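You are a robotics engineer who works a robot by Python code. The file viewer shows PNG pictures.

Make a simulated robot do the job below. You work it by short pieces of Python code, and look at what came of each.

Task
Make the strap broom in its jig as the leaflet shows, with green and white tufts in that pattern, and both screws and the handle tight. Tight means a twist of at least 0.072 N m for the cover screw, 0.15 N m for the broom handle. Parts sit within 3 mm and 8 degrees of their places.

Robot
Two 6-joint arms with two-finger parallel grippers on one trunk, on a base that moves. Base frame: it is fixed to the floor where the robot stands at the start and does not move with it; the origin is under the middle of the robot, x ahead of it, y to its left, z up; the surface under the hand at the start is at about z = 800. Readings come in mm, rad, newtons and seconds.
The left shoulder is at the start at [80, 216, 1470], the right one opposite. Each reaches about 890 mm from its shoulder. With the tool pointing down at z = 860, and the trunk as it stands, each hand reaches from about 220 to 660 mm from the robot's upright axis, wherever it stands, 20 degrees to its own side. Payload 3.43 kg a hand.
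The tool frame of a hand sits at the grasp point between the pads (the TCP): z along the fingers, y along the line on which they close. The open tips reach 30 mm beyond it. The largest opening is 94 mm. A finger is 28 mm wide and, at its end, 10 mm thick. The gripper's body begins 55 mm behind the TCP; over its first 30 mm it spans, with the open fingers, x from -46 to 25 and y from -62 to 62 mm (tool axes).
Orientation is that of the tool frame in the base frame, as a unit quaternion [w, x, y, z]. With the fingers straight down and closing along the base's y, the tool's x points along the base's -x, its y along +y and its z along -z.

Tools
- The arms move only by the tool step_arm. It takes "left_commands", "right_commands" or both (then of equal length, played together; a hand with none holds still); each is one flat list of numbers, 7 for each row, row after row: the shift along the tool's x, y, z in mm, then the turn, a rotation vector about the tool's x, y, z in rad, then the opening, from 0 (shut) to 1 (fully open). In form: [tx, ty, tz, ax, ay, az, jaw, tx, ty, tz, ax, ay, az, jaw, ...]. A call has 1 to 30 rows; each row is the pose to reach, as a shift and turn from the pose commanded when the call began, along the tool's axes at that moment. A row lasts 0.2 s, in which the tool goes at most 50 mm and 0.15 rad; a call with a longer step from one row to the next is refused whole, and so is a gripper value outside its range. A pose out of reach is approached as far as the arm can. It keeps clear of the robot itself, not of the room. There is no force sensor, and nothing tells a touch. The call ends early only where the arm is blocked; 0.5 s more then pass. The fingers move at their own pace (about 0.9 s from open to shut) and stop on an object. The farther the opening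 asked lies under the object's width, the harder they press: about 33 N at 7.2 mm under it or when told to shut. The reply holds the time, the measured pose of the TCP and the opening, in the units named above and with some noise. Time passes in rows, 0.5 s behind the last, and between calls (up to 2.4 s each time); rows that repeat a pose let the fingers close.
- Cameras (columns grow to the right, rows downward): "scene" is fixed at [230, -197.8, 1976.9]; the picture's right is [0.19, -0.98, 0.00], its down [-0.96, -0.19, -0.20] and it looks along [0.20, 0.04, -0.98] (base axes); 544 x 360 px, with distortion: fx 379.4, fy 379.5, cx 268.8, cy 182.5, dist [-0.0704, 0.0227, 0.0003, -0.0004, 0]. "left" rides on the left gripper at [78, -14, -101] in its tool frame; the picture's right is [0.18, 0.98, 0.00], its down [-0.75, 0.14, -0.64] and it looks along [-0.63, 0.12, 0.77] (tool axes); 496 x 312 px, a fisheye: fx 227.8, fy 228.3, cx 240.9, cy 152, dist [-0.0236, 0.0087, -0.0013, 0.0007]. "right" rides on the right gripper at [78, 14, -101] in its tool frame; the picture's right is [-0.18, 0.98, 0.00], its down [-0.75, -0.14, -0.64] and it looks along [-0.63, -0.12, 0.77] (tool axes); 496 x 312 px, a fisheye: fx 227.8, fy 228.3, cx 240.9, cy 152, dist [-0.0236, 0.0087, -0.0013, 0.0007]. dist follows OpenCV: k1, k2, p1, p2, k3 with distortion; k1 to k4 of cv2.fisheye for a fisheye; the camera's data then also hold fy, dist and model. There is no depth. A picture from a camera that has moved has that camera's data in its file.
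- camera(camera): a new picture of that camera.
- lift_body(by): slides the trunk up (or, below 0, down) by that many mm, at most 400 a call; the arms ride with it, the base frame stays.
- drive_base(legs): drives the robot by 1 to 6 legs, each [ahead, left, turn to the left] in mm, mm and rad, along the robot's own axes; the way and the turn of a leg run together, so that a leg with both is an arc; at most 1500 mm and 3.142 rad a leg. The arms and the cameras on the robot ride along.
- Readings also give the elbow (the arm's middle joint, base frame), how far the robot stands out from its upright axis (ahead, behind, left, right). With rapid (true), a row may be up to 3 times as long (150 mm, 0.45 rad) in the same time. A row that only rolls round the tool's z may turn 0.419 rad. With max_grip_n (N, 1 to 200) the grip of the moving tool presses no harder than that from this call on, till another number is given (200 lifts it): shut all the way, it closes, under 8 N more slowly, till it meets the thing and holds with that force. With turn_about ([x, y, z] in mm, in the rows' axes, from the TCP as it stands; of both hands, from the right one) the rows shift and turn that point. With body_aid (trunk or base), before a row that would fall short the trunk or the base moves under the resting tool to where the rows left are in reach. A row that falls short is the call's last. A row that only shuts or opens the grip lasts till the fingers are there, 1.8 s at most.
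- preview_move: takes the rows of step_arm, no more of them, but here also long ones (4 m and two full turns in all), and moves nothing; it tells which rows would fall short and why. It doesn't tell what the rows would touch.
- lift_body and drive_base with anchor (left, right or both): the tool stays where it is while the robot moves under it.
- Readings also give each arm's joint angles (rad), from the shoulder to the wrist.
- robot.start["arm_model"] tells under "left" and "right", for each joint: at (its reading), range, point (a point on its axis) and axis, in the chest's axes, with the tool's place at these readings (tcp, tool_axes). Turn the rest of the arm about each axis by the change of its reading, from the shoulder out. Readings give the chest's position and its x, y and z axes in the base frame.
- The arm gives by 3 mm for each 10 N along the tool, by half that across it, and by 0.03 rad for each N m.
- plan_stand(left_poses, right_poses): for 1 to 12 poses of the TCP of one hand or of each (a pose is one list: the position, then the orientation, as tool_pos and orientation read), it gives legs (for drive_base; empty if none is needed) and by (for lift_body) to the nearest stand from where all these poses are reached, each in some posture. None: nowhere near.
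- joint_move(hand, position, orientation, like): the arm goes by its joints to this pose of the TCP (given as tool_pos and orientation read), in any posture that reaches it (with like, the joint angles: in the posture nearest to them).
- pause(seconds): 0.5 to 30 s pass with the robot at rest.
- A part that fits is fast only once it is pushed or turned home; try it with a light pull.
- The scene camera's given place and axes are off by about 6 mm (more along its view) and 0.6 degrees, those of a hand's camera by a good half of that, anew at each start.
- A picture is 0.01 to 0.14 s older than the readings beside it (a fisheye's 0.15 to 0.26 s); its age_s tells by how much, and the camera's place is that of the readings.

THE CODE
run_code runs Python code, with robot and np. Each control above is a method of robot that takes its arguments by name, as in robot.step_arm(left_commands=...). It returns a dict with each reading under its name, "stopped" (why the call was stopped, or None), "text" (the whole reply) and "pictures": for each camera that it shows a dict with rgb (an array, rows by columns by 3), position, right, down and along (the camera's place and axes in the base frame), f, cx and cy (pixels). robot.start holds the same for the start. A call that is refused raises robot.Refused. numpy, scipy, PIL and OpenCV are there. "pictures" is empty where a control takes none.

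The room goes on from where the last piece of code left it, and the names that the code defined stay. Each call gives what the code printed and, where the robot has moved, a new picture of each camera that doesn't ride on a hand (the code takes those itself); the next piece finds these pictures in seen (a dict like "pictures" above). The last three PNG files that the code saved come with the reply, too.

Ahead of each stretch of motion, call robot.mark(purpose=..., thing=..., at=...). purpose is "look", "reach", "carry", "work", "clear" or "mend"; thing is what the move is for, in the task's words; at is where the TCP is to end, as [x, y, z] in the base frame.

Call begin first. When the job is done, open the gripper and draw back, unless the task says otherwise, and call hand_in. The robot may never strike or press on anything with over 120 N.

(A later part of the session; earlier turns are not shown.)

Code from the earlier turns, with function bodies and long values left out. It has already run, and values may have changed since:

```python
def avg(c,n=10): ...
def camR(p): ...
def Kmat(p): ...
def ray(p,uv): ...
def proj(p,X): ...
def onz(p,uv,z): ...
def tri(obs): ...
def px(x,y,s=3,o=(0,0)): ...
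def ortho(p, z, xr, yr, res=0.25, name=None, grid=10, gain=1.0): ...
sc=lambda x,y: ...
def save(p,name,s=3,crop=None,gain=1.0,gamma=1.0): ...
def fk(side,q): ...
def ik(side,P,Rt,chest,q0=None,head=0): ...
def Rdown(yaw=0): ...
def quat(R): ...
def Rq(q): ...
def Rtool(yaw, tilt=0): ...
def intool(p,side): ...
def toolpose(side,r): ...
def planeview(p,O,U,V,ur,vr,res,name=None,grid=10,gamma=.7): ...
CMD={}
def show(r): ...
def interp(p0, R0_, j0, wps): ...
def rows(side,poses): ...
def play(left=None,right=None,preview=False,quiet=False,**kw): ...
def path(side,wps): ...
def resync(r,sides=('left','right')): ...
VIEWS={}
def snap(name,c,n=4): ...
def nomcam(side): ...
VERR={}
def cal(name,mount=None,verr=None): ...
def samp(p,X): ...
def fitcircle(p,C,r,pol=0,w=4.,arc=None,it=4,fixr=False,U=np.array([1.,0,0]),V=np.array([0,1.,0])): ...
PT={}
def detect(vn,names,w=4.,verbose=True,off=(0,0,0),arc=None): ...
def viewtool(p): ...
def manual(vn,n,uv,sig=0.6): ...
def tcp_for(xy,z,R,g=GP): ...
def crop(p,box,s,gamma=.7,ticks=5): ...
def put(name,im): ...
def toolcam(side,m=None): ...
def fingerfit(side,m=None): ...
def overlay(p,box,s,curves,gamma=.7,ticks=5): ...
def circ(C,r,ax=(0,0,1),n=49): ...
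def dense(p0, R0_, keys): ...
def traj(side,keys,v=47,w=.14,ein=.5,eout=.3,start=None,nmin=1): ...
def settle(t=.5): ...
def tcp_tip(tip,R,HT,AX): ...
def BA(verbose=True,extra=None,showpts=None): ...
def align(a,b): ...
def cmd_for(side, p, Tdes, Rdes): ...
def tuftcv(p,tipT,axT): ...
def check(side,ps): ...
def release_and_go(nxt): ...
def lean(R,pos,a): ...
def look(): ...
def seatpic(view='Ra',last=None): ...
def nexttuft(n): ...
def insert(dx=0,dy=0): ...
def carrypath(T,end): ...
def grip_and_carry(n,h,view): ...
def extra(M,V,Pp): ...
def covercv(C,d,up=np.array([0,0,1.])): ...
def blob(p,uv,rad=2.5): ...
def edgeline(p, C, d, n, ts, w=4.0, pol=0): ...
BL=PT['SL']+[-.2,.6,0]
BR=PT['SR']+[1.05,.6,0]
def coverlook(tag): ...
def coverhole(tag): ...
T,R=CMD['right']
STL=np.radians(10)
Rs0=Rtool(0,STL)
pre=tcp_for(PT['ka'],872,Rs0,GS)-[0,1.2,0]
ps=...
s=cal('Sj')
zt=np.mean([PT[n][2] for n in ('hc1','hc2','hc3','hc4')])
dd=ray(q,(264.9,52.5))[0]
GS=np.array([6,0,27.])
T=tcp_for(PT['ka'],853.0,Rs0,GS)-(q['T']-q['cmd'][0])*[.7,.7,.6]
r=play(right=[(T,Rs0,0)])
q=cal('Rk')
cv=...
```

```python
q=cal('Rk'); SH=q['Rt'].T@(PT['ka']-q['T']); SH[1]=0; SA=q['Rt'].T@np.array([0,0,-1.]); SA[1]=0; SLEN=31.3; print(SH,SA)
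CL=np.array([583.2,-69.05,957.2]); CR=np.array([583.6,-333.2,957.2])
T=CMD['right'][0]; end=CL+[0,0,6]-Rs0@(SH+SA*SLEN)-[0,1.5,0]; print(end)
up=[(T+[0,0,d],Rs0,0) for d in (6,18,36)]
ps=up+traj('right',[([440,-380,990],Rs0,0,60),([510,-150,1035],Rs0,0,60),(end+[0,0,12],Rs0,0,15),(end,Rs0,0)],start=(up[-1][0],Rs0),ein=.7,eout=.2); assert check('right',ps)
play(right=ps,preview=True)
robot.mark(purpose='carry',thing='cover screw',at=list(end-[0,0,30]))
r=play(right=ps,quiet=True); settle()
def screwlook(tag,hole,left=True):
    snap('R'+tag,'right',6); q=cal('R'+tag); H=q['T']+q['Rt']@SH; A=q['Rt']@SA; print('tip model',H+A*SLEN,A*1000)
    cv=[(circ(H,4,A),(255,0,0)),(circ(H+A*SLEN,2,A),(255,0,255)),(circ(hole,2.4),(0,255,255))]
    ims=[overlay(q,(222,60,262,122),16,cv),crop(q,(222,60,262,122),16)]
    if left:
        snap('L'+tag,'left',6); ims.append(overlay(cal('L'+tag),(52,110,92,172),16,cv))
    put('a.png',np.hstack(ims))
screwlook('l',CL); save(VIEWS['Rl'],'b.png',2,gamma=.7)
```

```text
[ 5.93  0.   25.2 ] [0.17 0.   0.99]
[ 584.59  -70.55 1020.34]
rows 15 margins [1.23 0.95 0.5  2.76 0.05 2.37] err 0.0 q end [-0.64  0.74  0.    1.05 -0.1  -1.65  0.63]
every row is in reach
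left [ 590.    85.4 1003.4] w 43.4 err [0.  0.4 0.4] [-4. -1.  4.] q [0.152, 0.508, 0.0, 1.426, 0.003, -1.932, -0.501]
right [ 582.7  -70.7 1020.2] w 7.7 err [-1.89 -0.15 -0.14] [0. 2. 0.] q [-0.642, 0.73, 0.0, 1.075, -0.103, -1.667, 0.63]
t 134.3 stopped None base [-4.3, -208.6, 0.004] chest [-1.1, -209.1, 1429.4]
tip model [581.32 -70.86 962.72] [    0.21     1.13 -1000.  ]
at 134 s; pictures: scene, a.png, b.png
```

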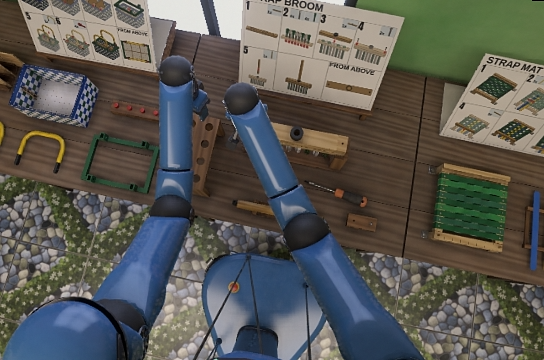

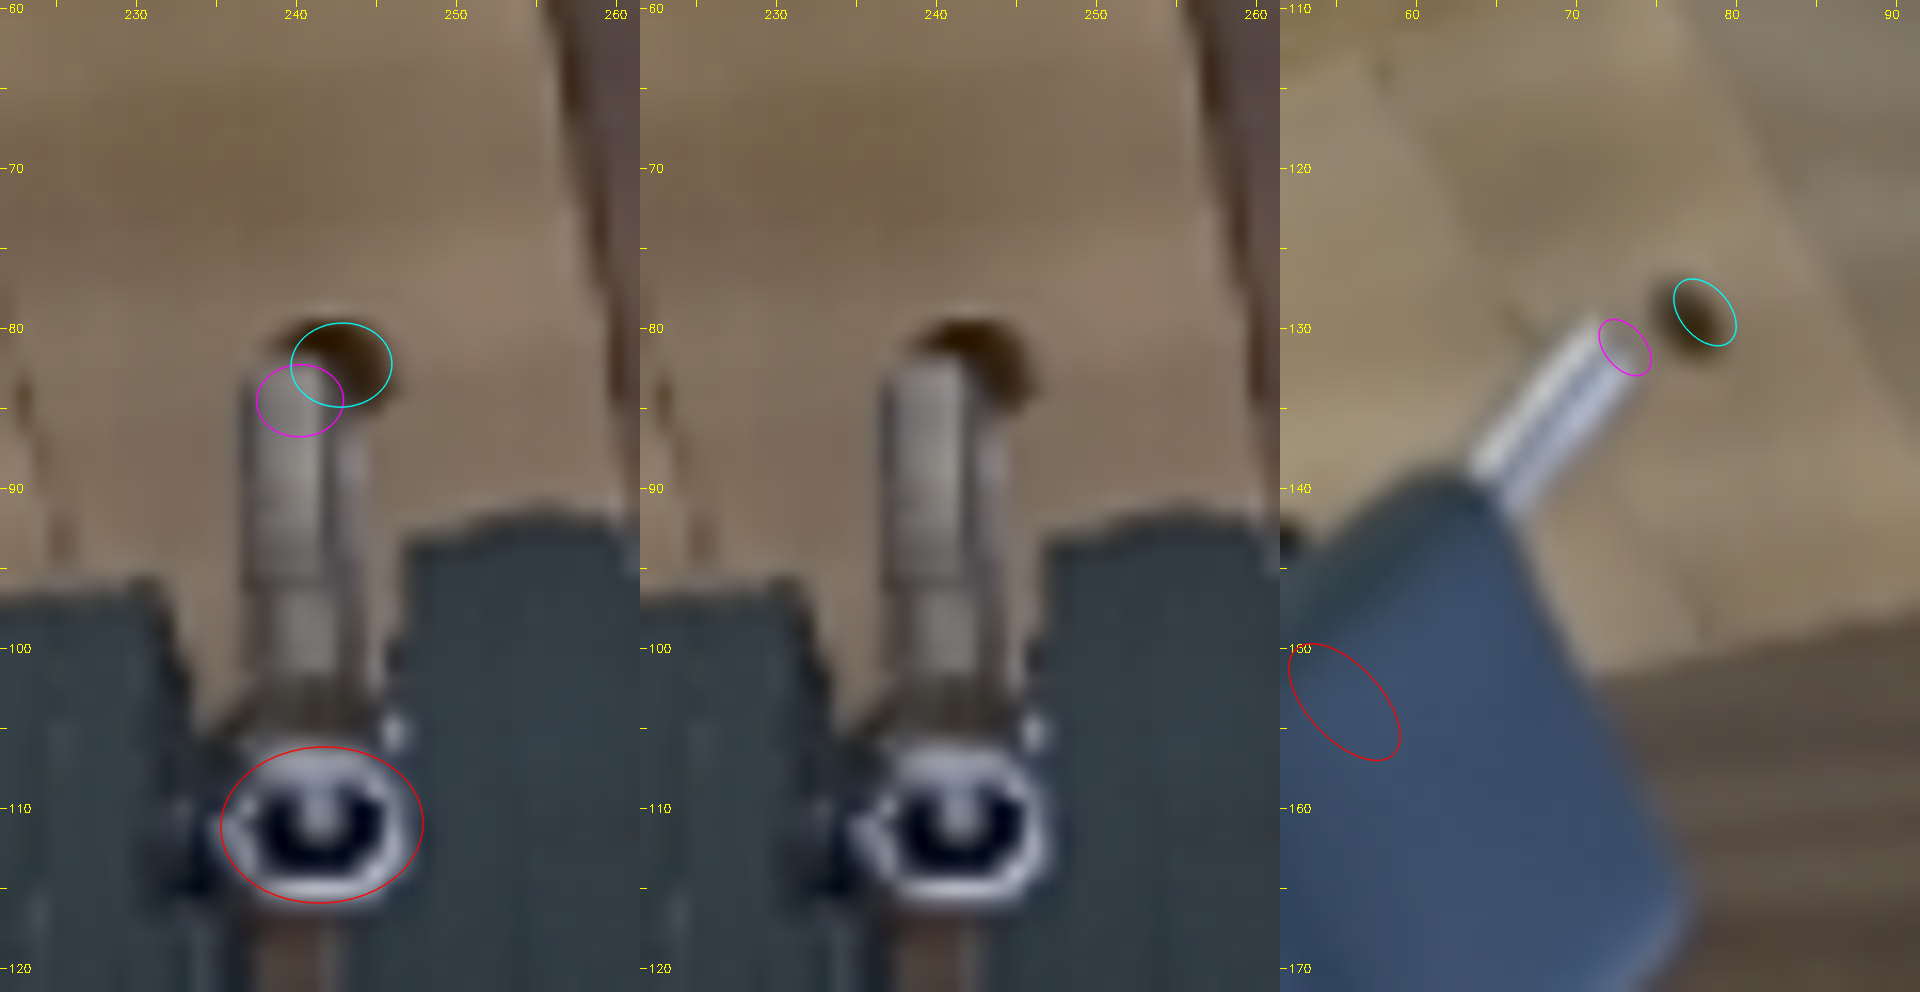

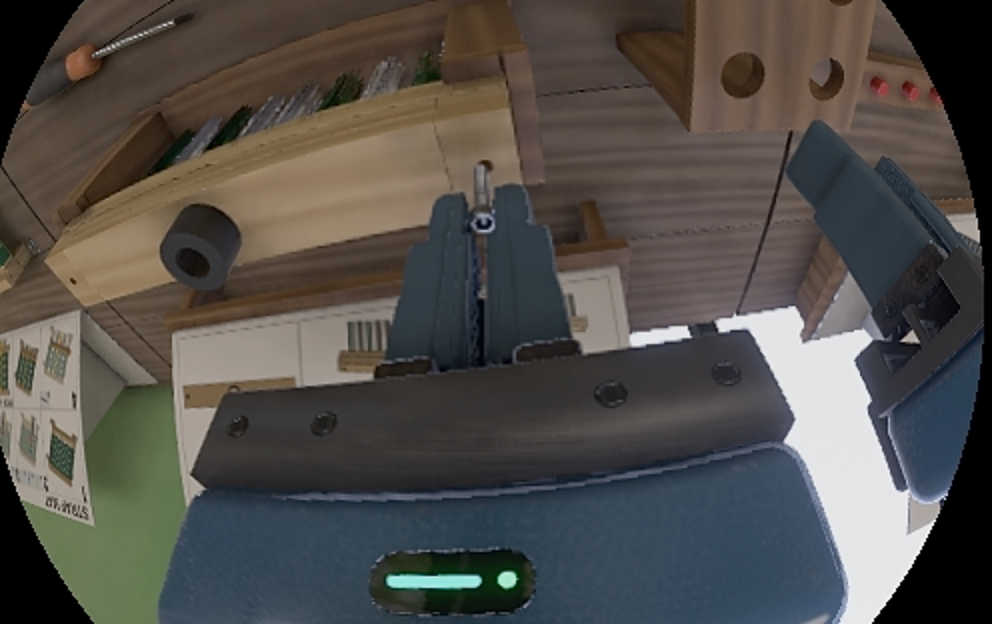

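```python
q=cal('Rl'); l=cal('Ll')
h=tri([(q,(242.2,82.5)),(l,blob(l,(77.2,129.4),3.5))]); t=tri([(q,(240.0,84.0)),(l,(72.2,131.3))]); print(h,t,h[0]-t[0])
print(onz(q,(242.2,82.5),957.2))
```

```text
(array([582.89, -69.51, 958.28]), array([0.34, 0.28])) (array([580.51, -70.91, 963.54]), array([0.28, 0.22])) [ 2.38  1.4  -5.26]
[[583.25 -69.55 957.2 ]]
at 134 s; pictures: none, as the robot has not moved
```

```python
T=CMD['right'][0]+[2.3,1.4,-3.0]
r=play(right=[(T,Rs0,0)],quiet=True); settle(); screwlook('m',CL)
```

```text
left [ 590.1   85.4 1003.4] w 43.4 err [0.1 0.4 0.4] [-4. -1.  4.] q [0.152, 0.508, 0.0, 1.426, 0.003, -1.932, -0.501]
right [ 586.6  -68.8 1016.5] w 7.7 err [-0.29  0.35 -0.84] [0. 2. 0.] q [-0.641, 0.744, 0.0, 1.04, -0.103, -1.646, 0.632]
t 135.5 stopped None base [-4.3, -208.6, 0.004] chest [-1.0, -209.0, 1429.4]
tip model [585.27 -68.65 959.24] [    0.07     0.43 -1000.  ]
at 135 s; pictures: scene, a.png
```

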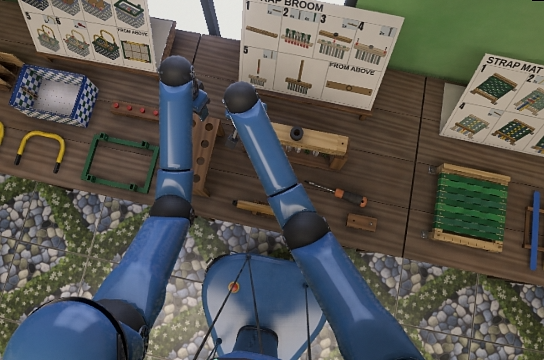

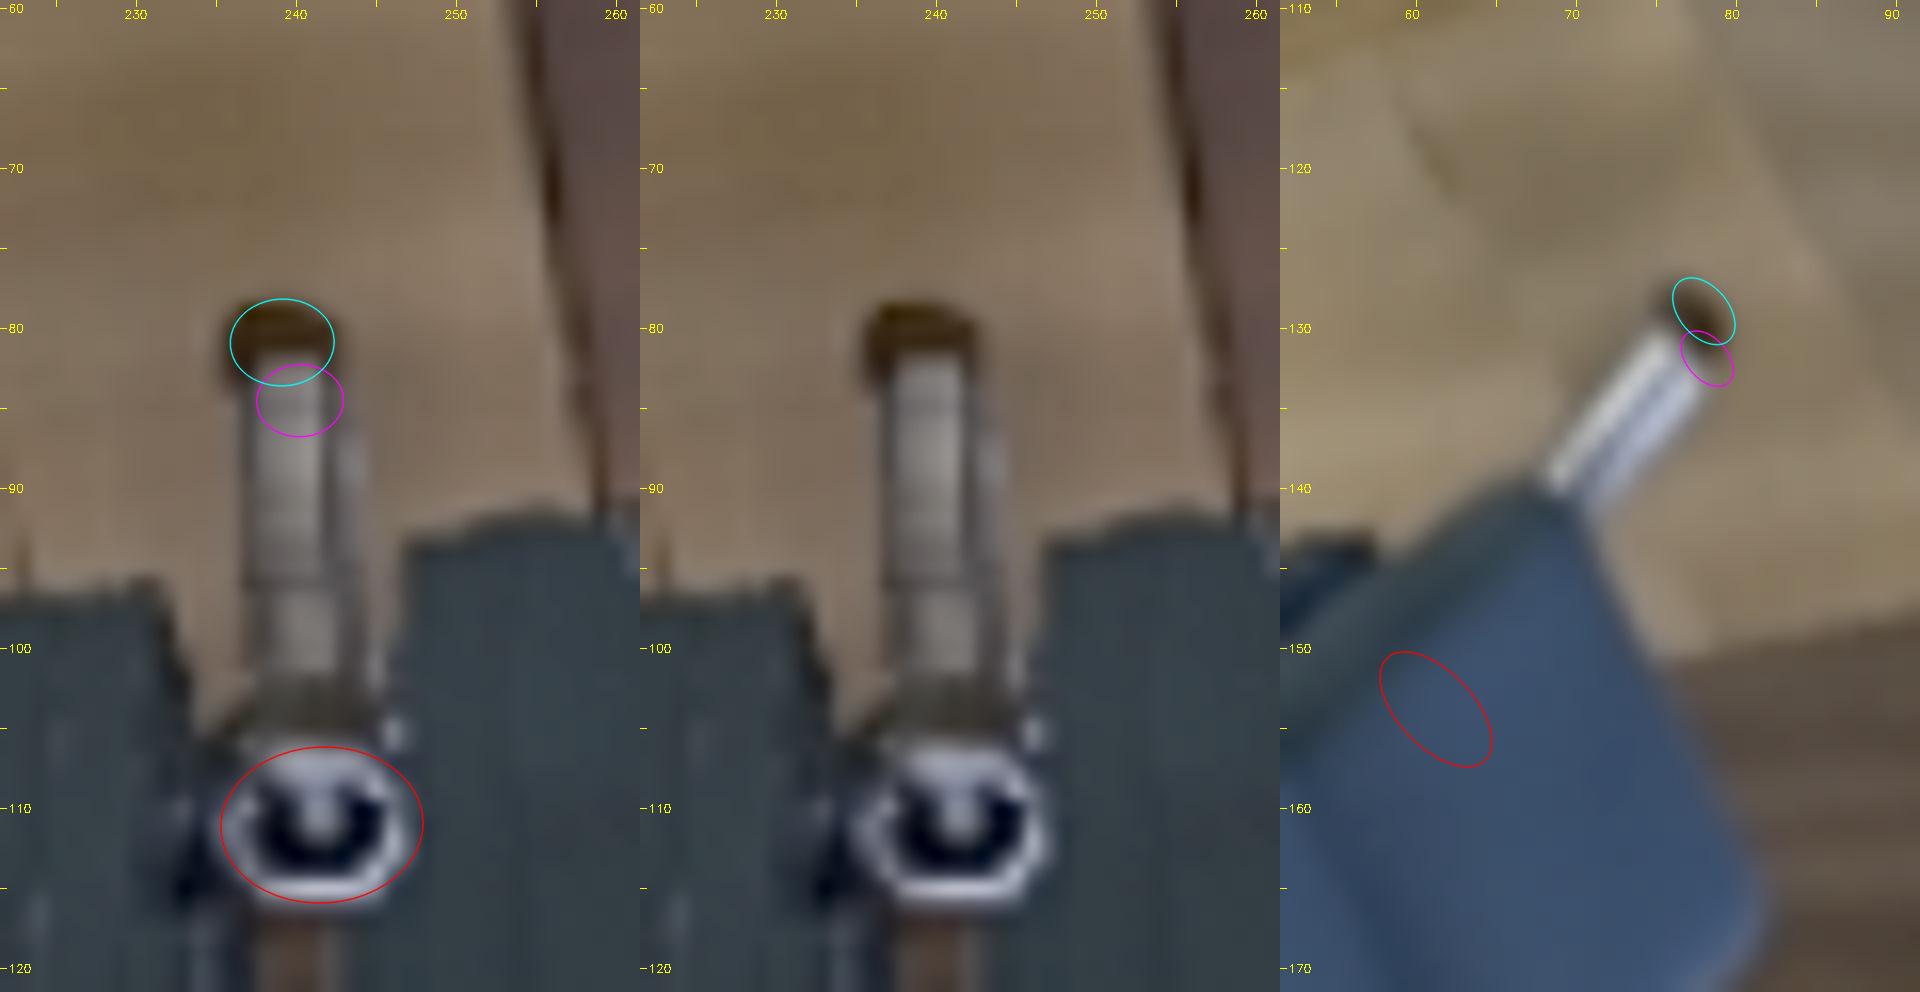

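```python
q=cal('Rm'); l=cal('Lm')
h=tri([(q,(238.9,81.0)),(l,(77.2,129.4))]); t=tri([(q,(240.0,84.0)),(l,(76.6,132.0))]); d=h[0]-t[0]; print(h,t,d)
T=CMD['right'][0]+[d[0]*.8,d[1]*.8,0]
r=play(right=[(T,Rs0,0)],quiet=True); settle(); screwlook('n',CL)
```

```text
(array([582.78, -69.17, 958.19]), array([0.18, 0.15])) (array([583.82, -68.61, 961.02]), array([0.23, 0.19])) [-1.03 -0.55 -2.82]
left [ 590.    85.4 1003.4] w 43.4 err [0.  0.4 0.4] [-4. -1.  4.] q [0.152, 0.508, 0.0, 1.426, 0.003, -1.932, -0.501]
right [ 586.6  -68.9 1016.7] w 7.7 err [ 0.54  0.69 -0.64] [0. 2. 0.] q [-0.641, 0.744, 0.0, 1.04, -0.101, -1.646, 0.632]
t 136.2 stopped None base [-4.3, -208.6, 0.004] chest [-1.1, -209.1, 1429.4]
tip model [585.28 -68.72 959.44] [    0.17     0.51 -1000.  ]
at 136 s; pictures: scene, a.png
```

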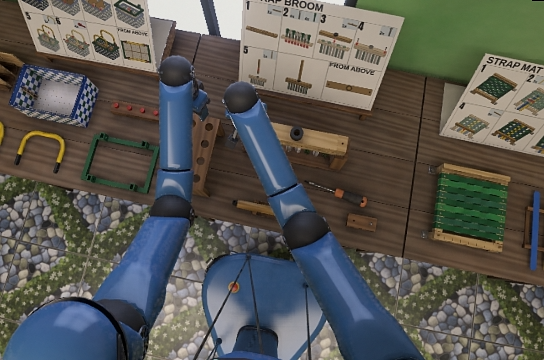

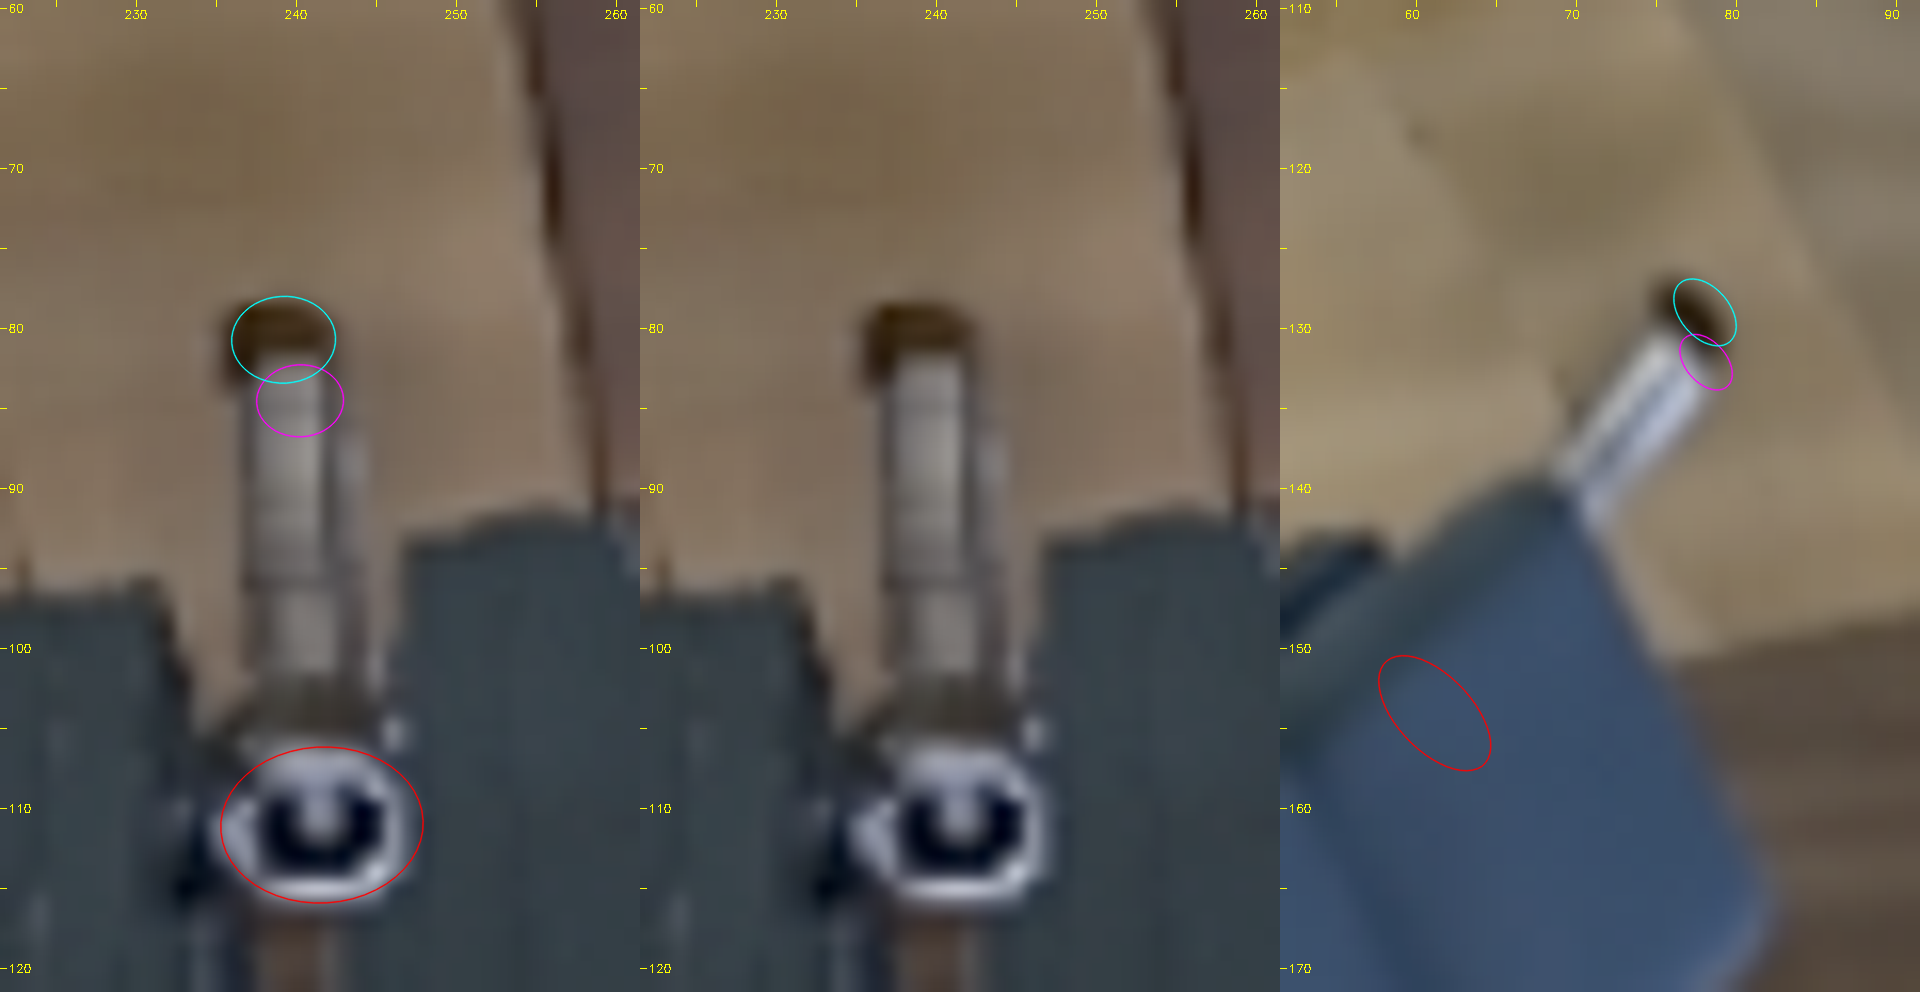

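```python
T=CMD['right'][0]+[-.5,-.4,-1.6]
r=play(right=[(T,Rs0,0)],quiet=True); settle(); screwlook('o',CL)
```

```text
left [ 590.    85.4 1003.4] w 43.4 err [0.  0.4 0.4] [-4. -1.  4.] q [0.152, 0.508, 0.0, 1.426, 0.003, -1.932, -0.501]
right [ 586.1  -69.  1015.5] w 7.7 err [ 0.54  0.99 -0.24] [0. 2. 0.] q [-0.642, 0.742, 0.0, 1.04, -0.103, -1.644, 0.632]
t 137.2 stopped None base [-4.3, -208.6, 0.004] chest [-1.1, -209.1, 1429.4]
tip model [584.45 -68.99 958.12] [   -0.09     1.42 -1000.  ]
at 137 s; pictures: scene, a.png
```

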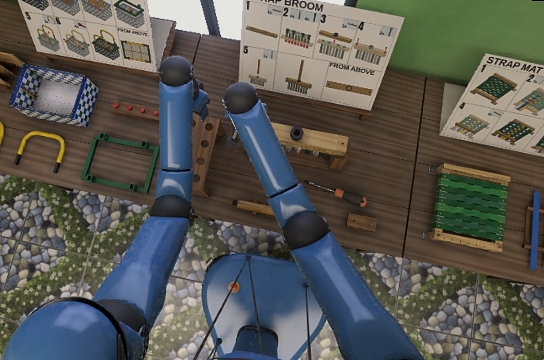

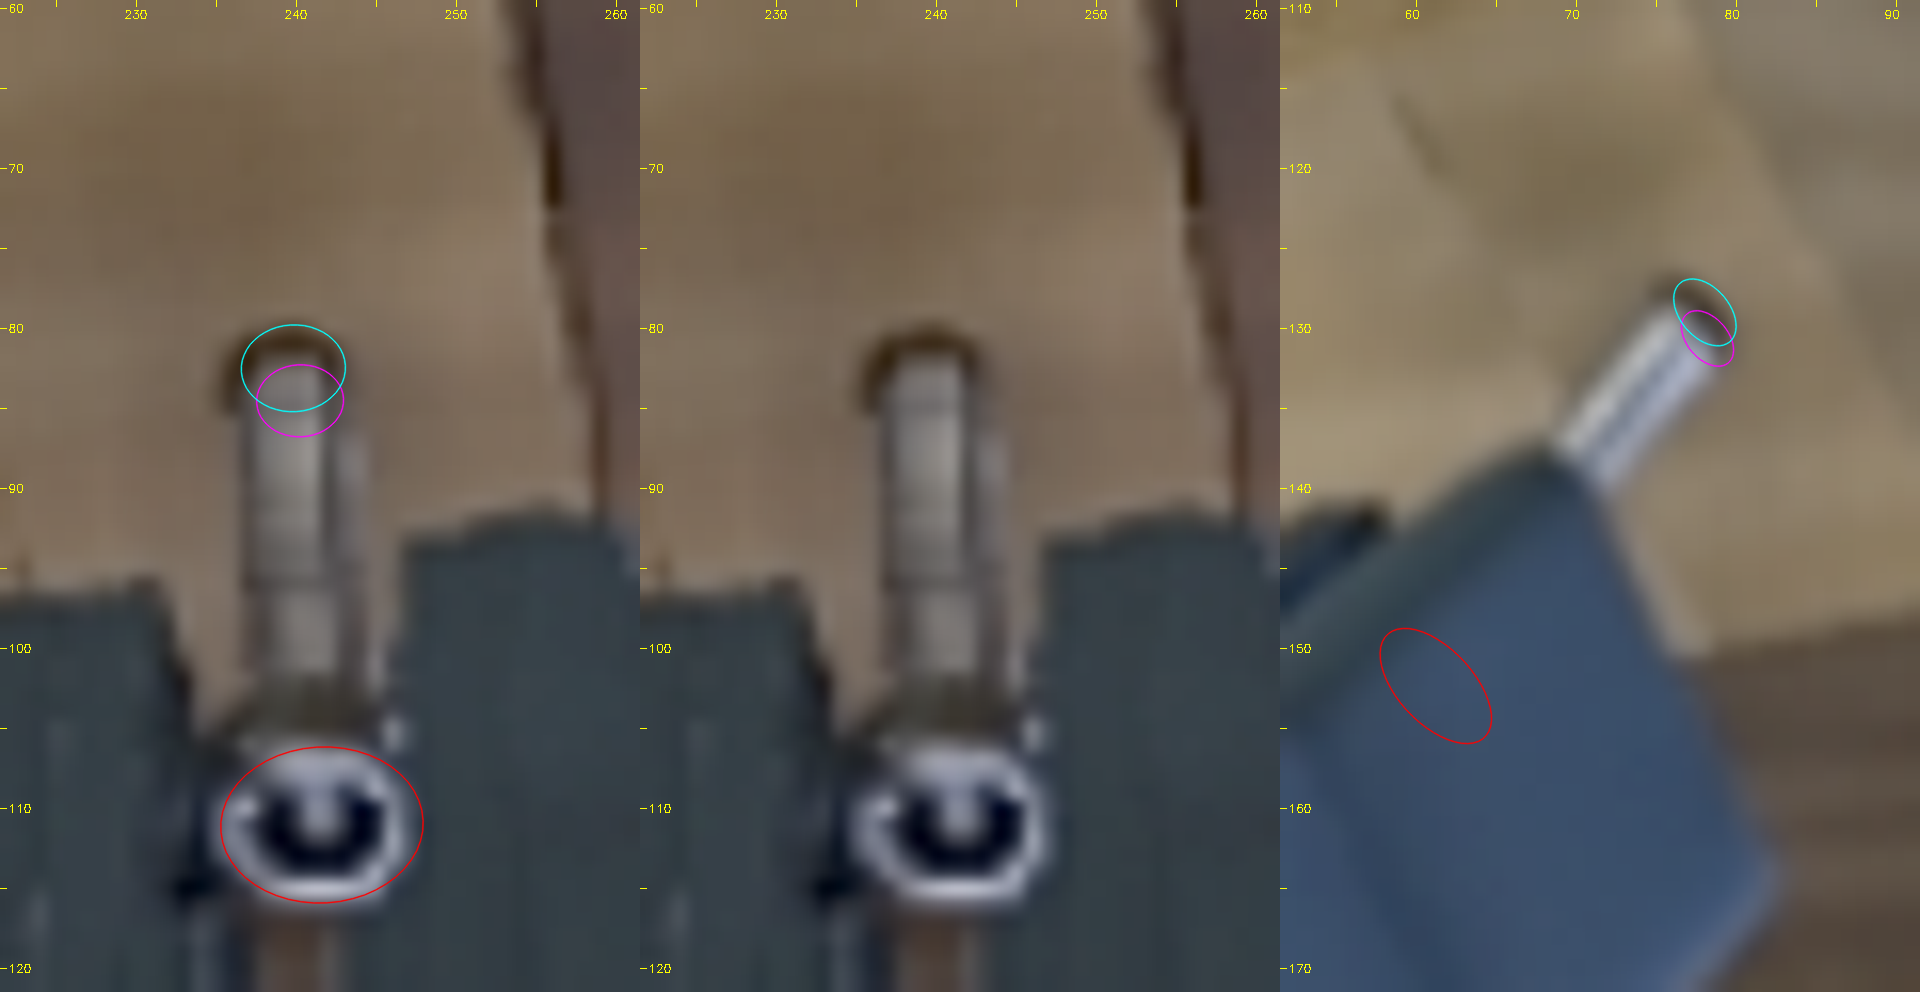

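```python
T=CMD['right'][0]+[-.1,-.5,-3.2]
r=play(right=[(T+[0,0,1.6],Rs0,0),(T,Rs0,0)],quiet=True); settle(); screwlook('p',CL)
```

```text
left [ 590.    85.3 1003.4] w 43.4 err [0.  0.3 0.4] [-4. -1.  4.] q [0.152, 0.508, 0.0, 1.426, 0.003, -1.932, -0.501]
right [ 584.5  -70.5 1013. ] w 7.7 err [-0.96 -0.01  0.46] [0. 2. 0.] q [-0.641, 0.738, 0.0, 1.037, -0.101, -1.635, 0.632]
t 138.6 stopped None base [-4.3, -208.6, 0.004] chest [-1.2, -209.1, 1429.4]
tip model [583.39 -70.48 955.78] [    0.75     0.92 -1000.  ]
at 139 s; pictures: scene, a.png
```

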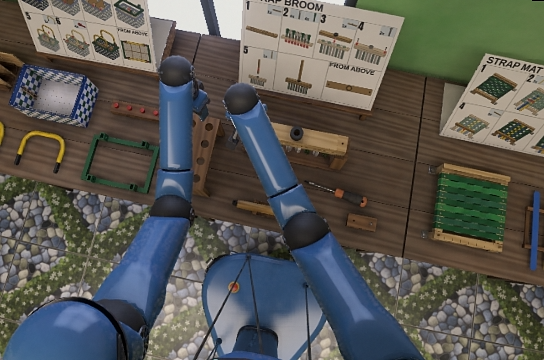

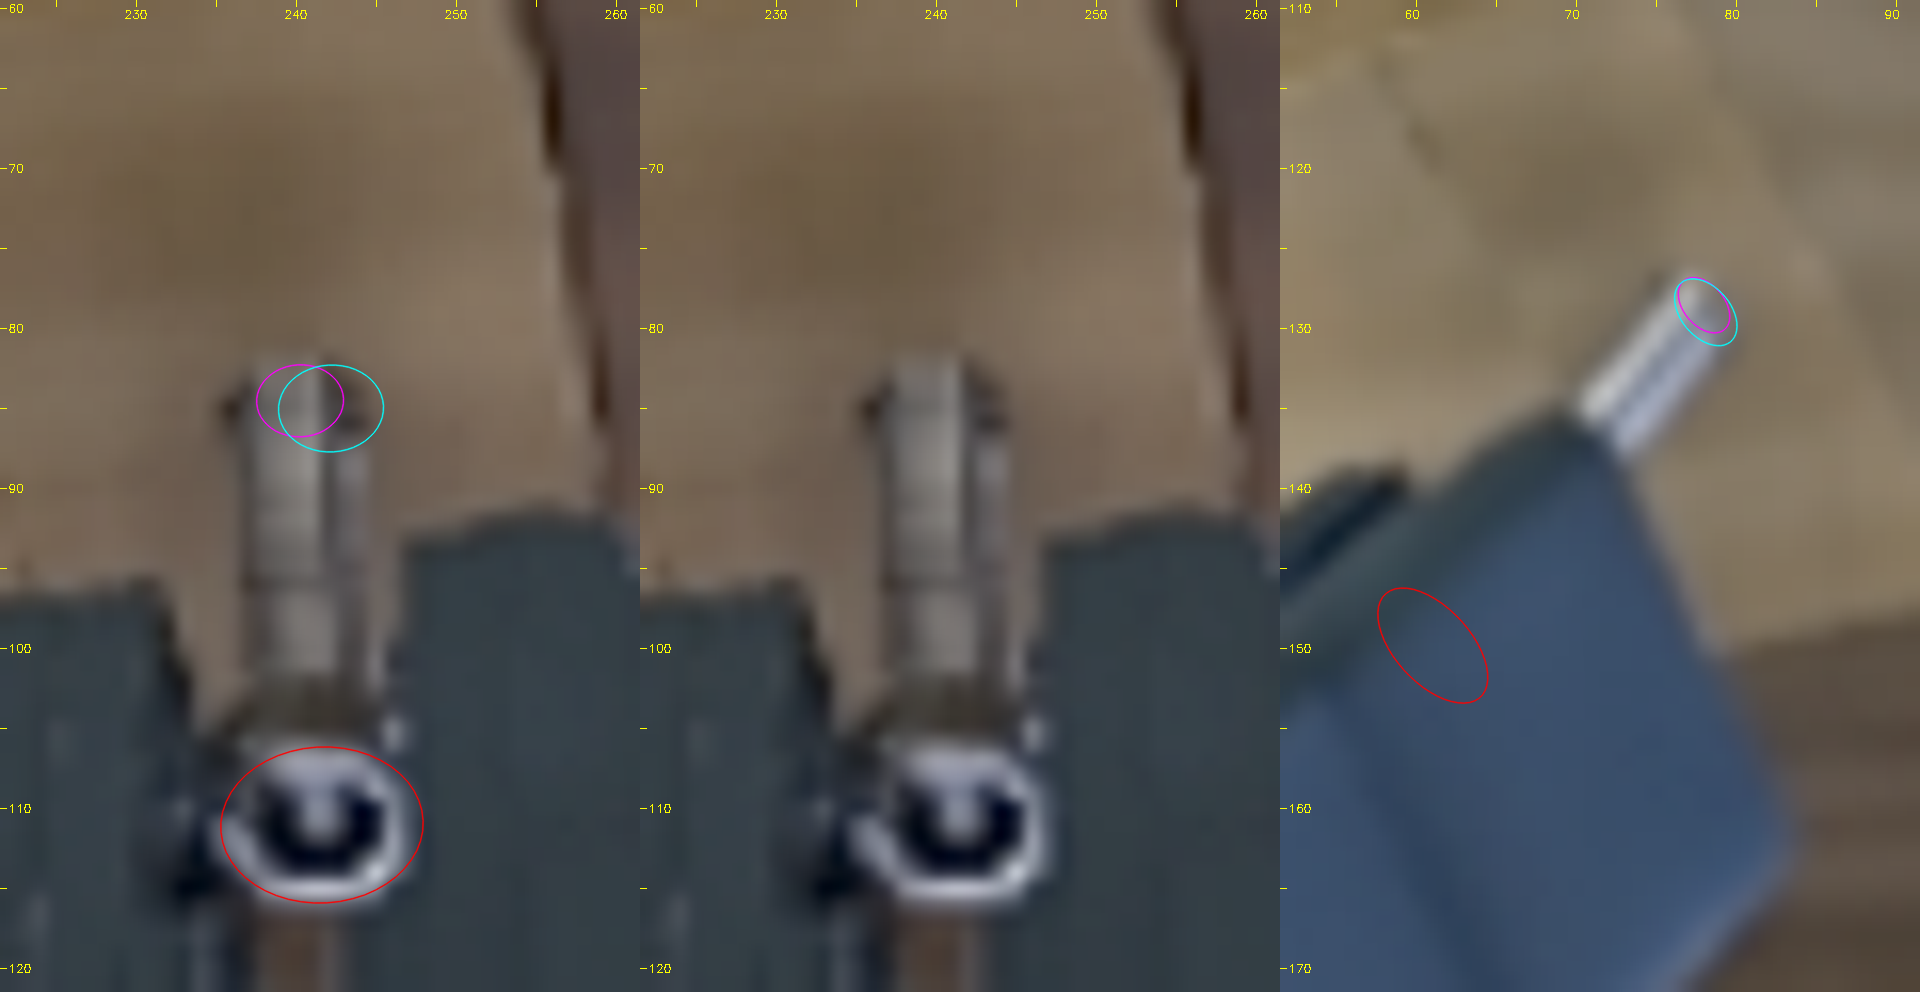

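```python
T=CMD['right'][0]+[0.2,0,-5]
r=play(right=[(T+[0,0,3],Rs0,0),(T,Rs0,0)],quiet=True); settle(); screwlook('q',CL)
```

```text
left [ 590.    85.3 1003.4] w 43.4 err [0.  0.3 0.4] [-4. -1.  4.] q [0.152, 0.508, 0.0, 1.426, 0.003, -1.932, -0.501]
right [ 585.7  -68.6 1006.5] w 7.7 err [ 0.04  1.89 -1.04] [0. 2. 0.] q [-0.641, 0.74, 0.0, 1.018, -0.101, -1.618, 0.634]
t 139.7 stopped None base [-4.3, -208.6, 0.004] chest [-1.2, -209.1, 1429.4]
tip model [584.35 -68.8  949.15] [   -0.08     0.51 -1000.  ]
at 140 s; pictures: scene, a.png
```

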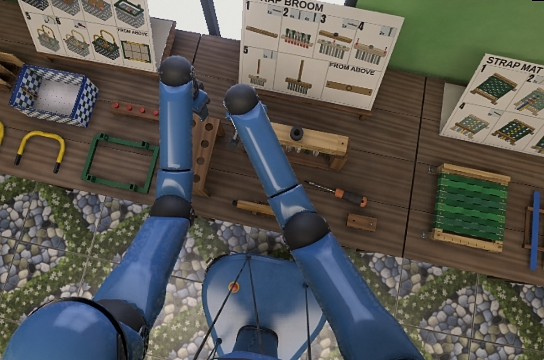

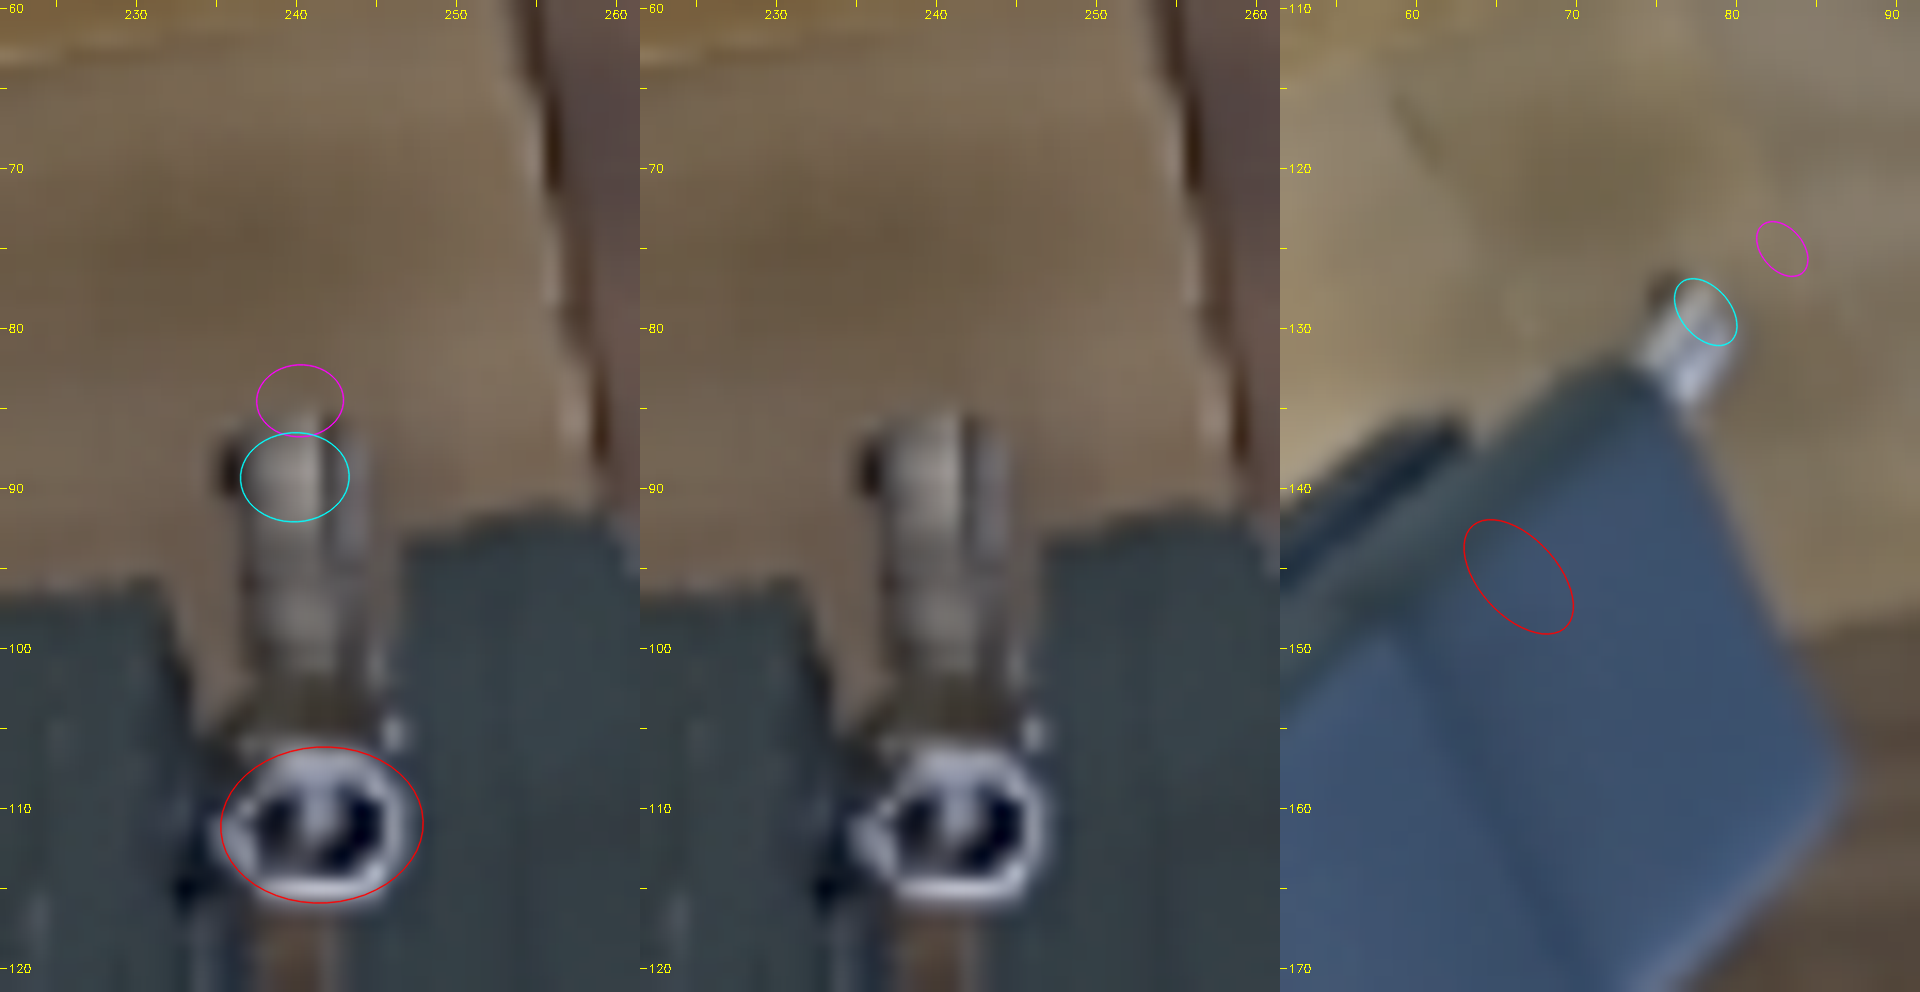

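```python
T=CMD['right'][0]+[0,-.4,-12]
r=play(right=[(T+[0,0,7],Rs0,0),(T+[0,0,2],Rs0,0),(T,Rs0,0)])
robot.mark(purpose='clear',thing='cover screw',at=list(T+[0,0,30]))
r=play(right=[(T,Rs0,.24)],quiet=True)
snap('Rr','right',6); snap('Lr','left',6); q=cal('Rr')
cv=[(circ(CL,2.4),(0,255,255))]+[(circ(CL+[0,0,h],4),(255,0,0)) for h in (3,7.3,12)]
put('a.png',np.hstack([overlay(q,(215,75,270,137),16,cv),crop(q,(215,75,270,137),16)]))
```

```text
left [ 590.    85.3 1003.5] w 43.4 err [0.  0.3 0.5] [-4. -1.  4.] q [0.152, 0.508, 0.0, 1.426, 0.003, -1.932, -0.501]
right [585.2 -70.5 994.3] w 7.7 err [-0.46  0.39 -1.24] [0. 2. 0.] q [-0.641, 0.737, 0.0, 0.984, -0.101, -1.581, 0.637]
t 140.8 stopped None base [-4.3, -208.6, 0.004] chest [-1.2, -209.2, 1429.4]
at 142 s; pictures: scene, a.png
```

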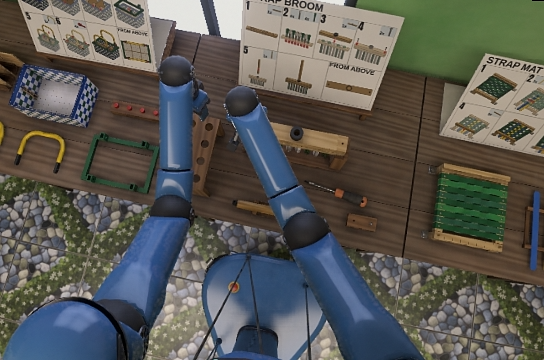

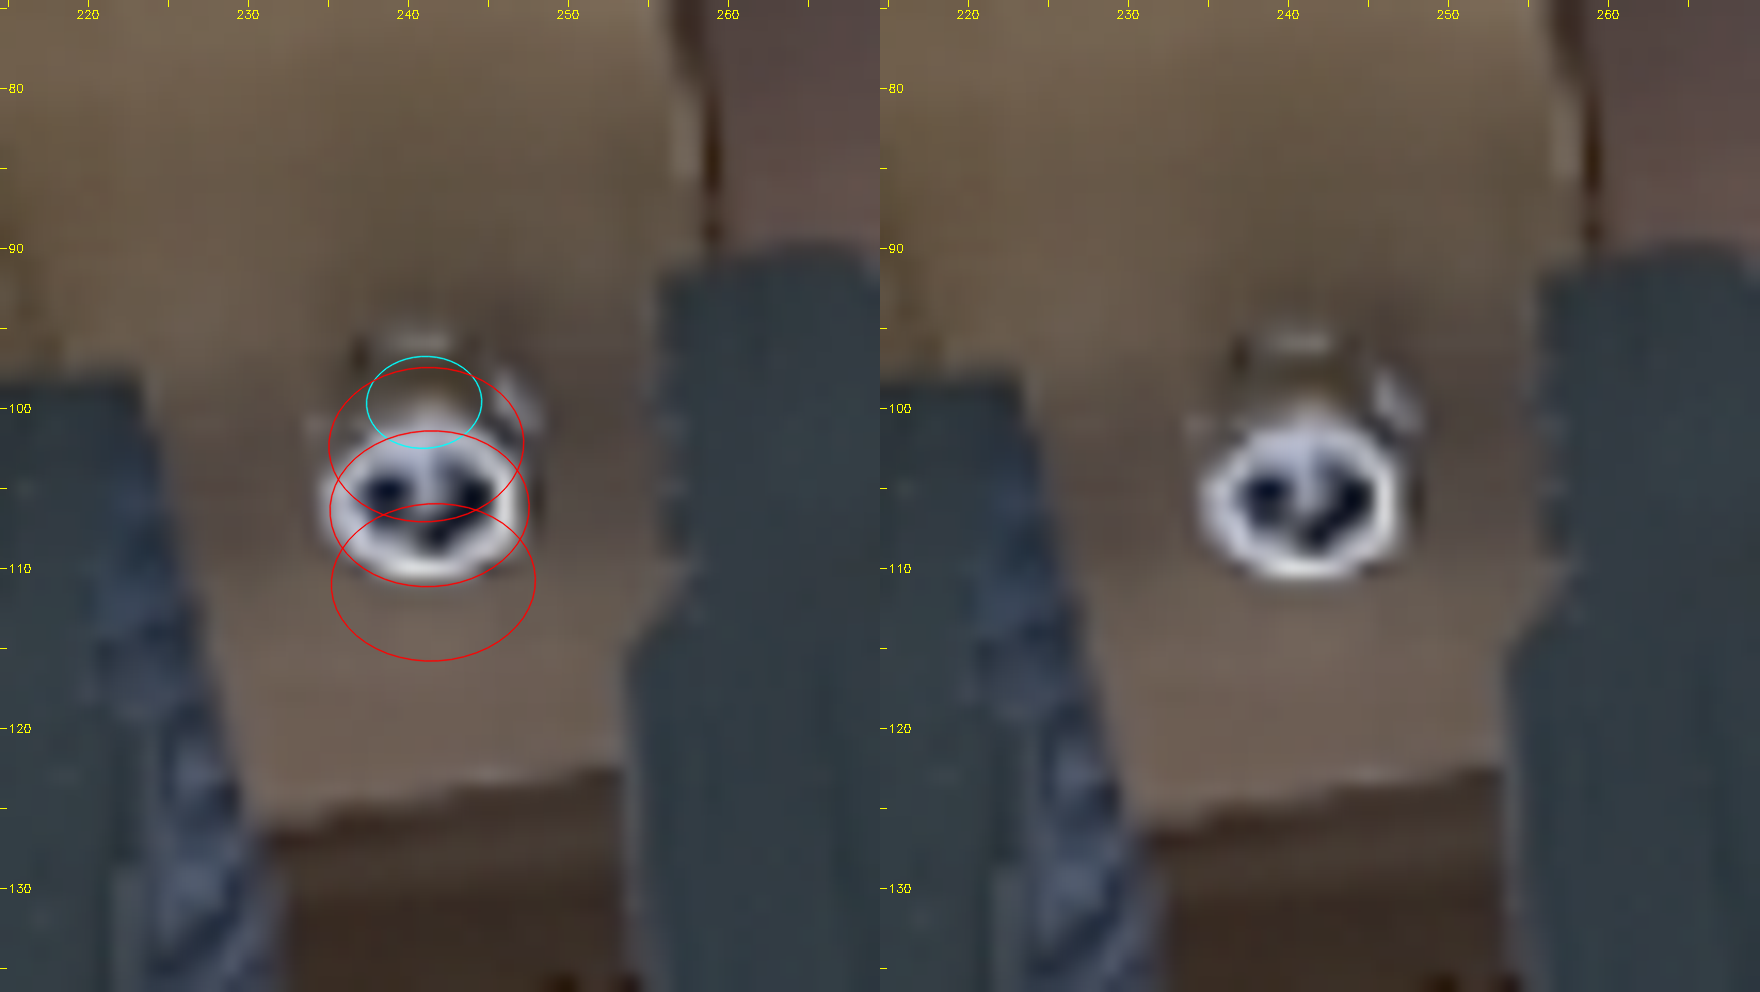

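```python
T=CMD['right'][0]
pre=tcp_for(PT['kb'],868,Rs0,GS)
ps=traj('right',[(T+[0,0,35],Rs0,.24,20),([500,-170,1020],Rs0,.22,60),([410,-440,930],Rs0,.22,50),(pre+[0,0,18],Rs0,.22,10),(pre,Rs0,.22)],eout=.2); assert check('right',ps)
robot.mark(purpose='reach',thing='cover screw',at=list(pre-[0,0,15]))
r=play(right=ps,quiet=True); settle()
snap('Rs','right',6); snap('Ls','left',6); snap('Ss','scene',10); q=cal('Rs'); P_=PT['kb']
cv=[(circ(P_,4),(255,0,0)),(circ([P_[0],P_[1],zt],2),(0,255,255))]+[(PT[n][None],(255,0,255)) for n in ('hc1','hc2','hc3','hc4')]
put('a.png',overlay(q,(195,50,355,130),10,cv)); put('b.png',overlay(cal('Ls'),(55,110,105,150),16,[(circ(CL+[0,0,h],4),(255,0,0)) for h in (7.3,)]))
s=cal('Ss'); print(onz(s,blob(s,proj(s,CR)[0],2.2),957.2))
```

```text
rows 13 margins [1.23 0.96 0.53 2.76 0.1  2.37] err 0.0 q end [ 0.18 -0.19  0.    1.88  0.03 -1.52 -0.18]
left [ 589.9   85.2 1003.5] w 43.4 err [-0.1  0.2  0.5] [-4. -1.  4.] q [0.152, 0.508, 0.0, 1.426, 0.003, -1.932, -0.501]
right [ 398.  -472.8  866.9] w 21.1 err [ 0.57  3.19 -1.1 ] [-0.  0.  2.] q [0.175, -0.19, 0.0, 1.885, 0.031, -1.524, -0.169]
t 145.0 stopped None base [-4.3, -208.6, 0.004] chest [-1.2, -209.3, 1429.4]
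[[ 583.66 -333.38  957.2 ]]
at 145 s; pictures: scene, a.png, b.png
```

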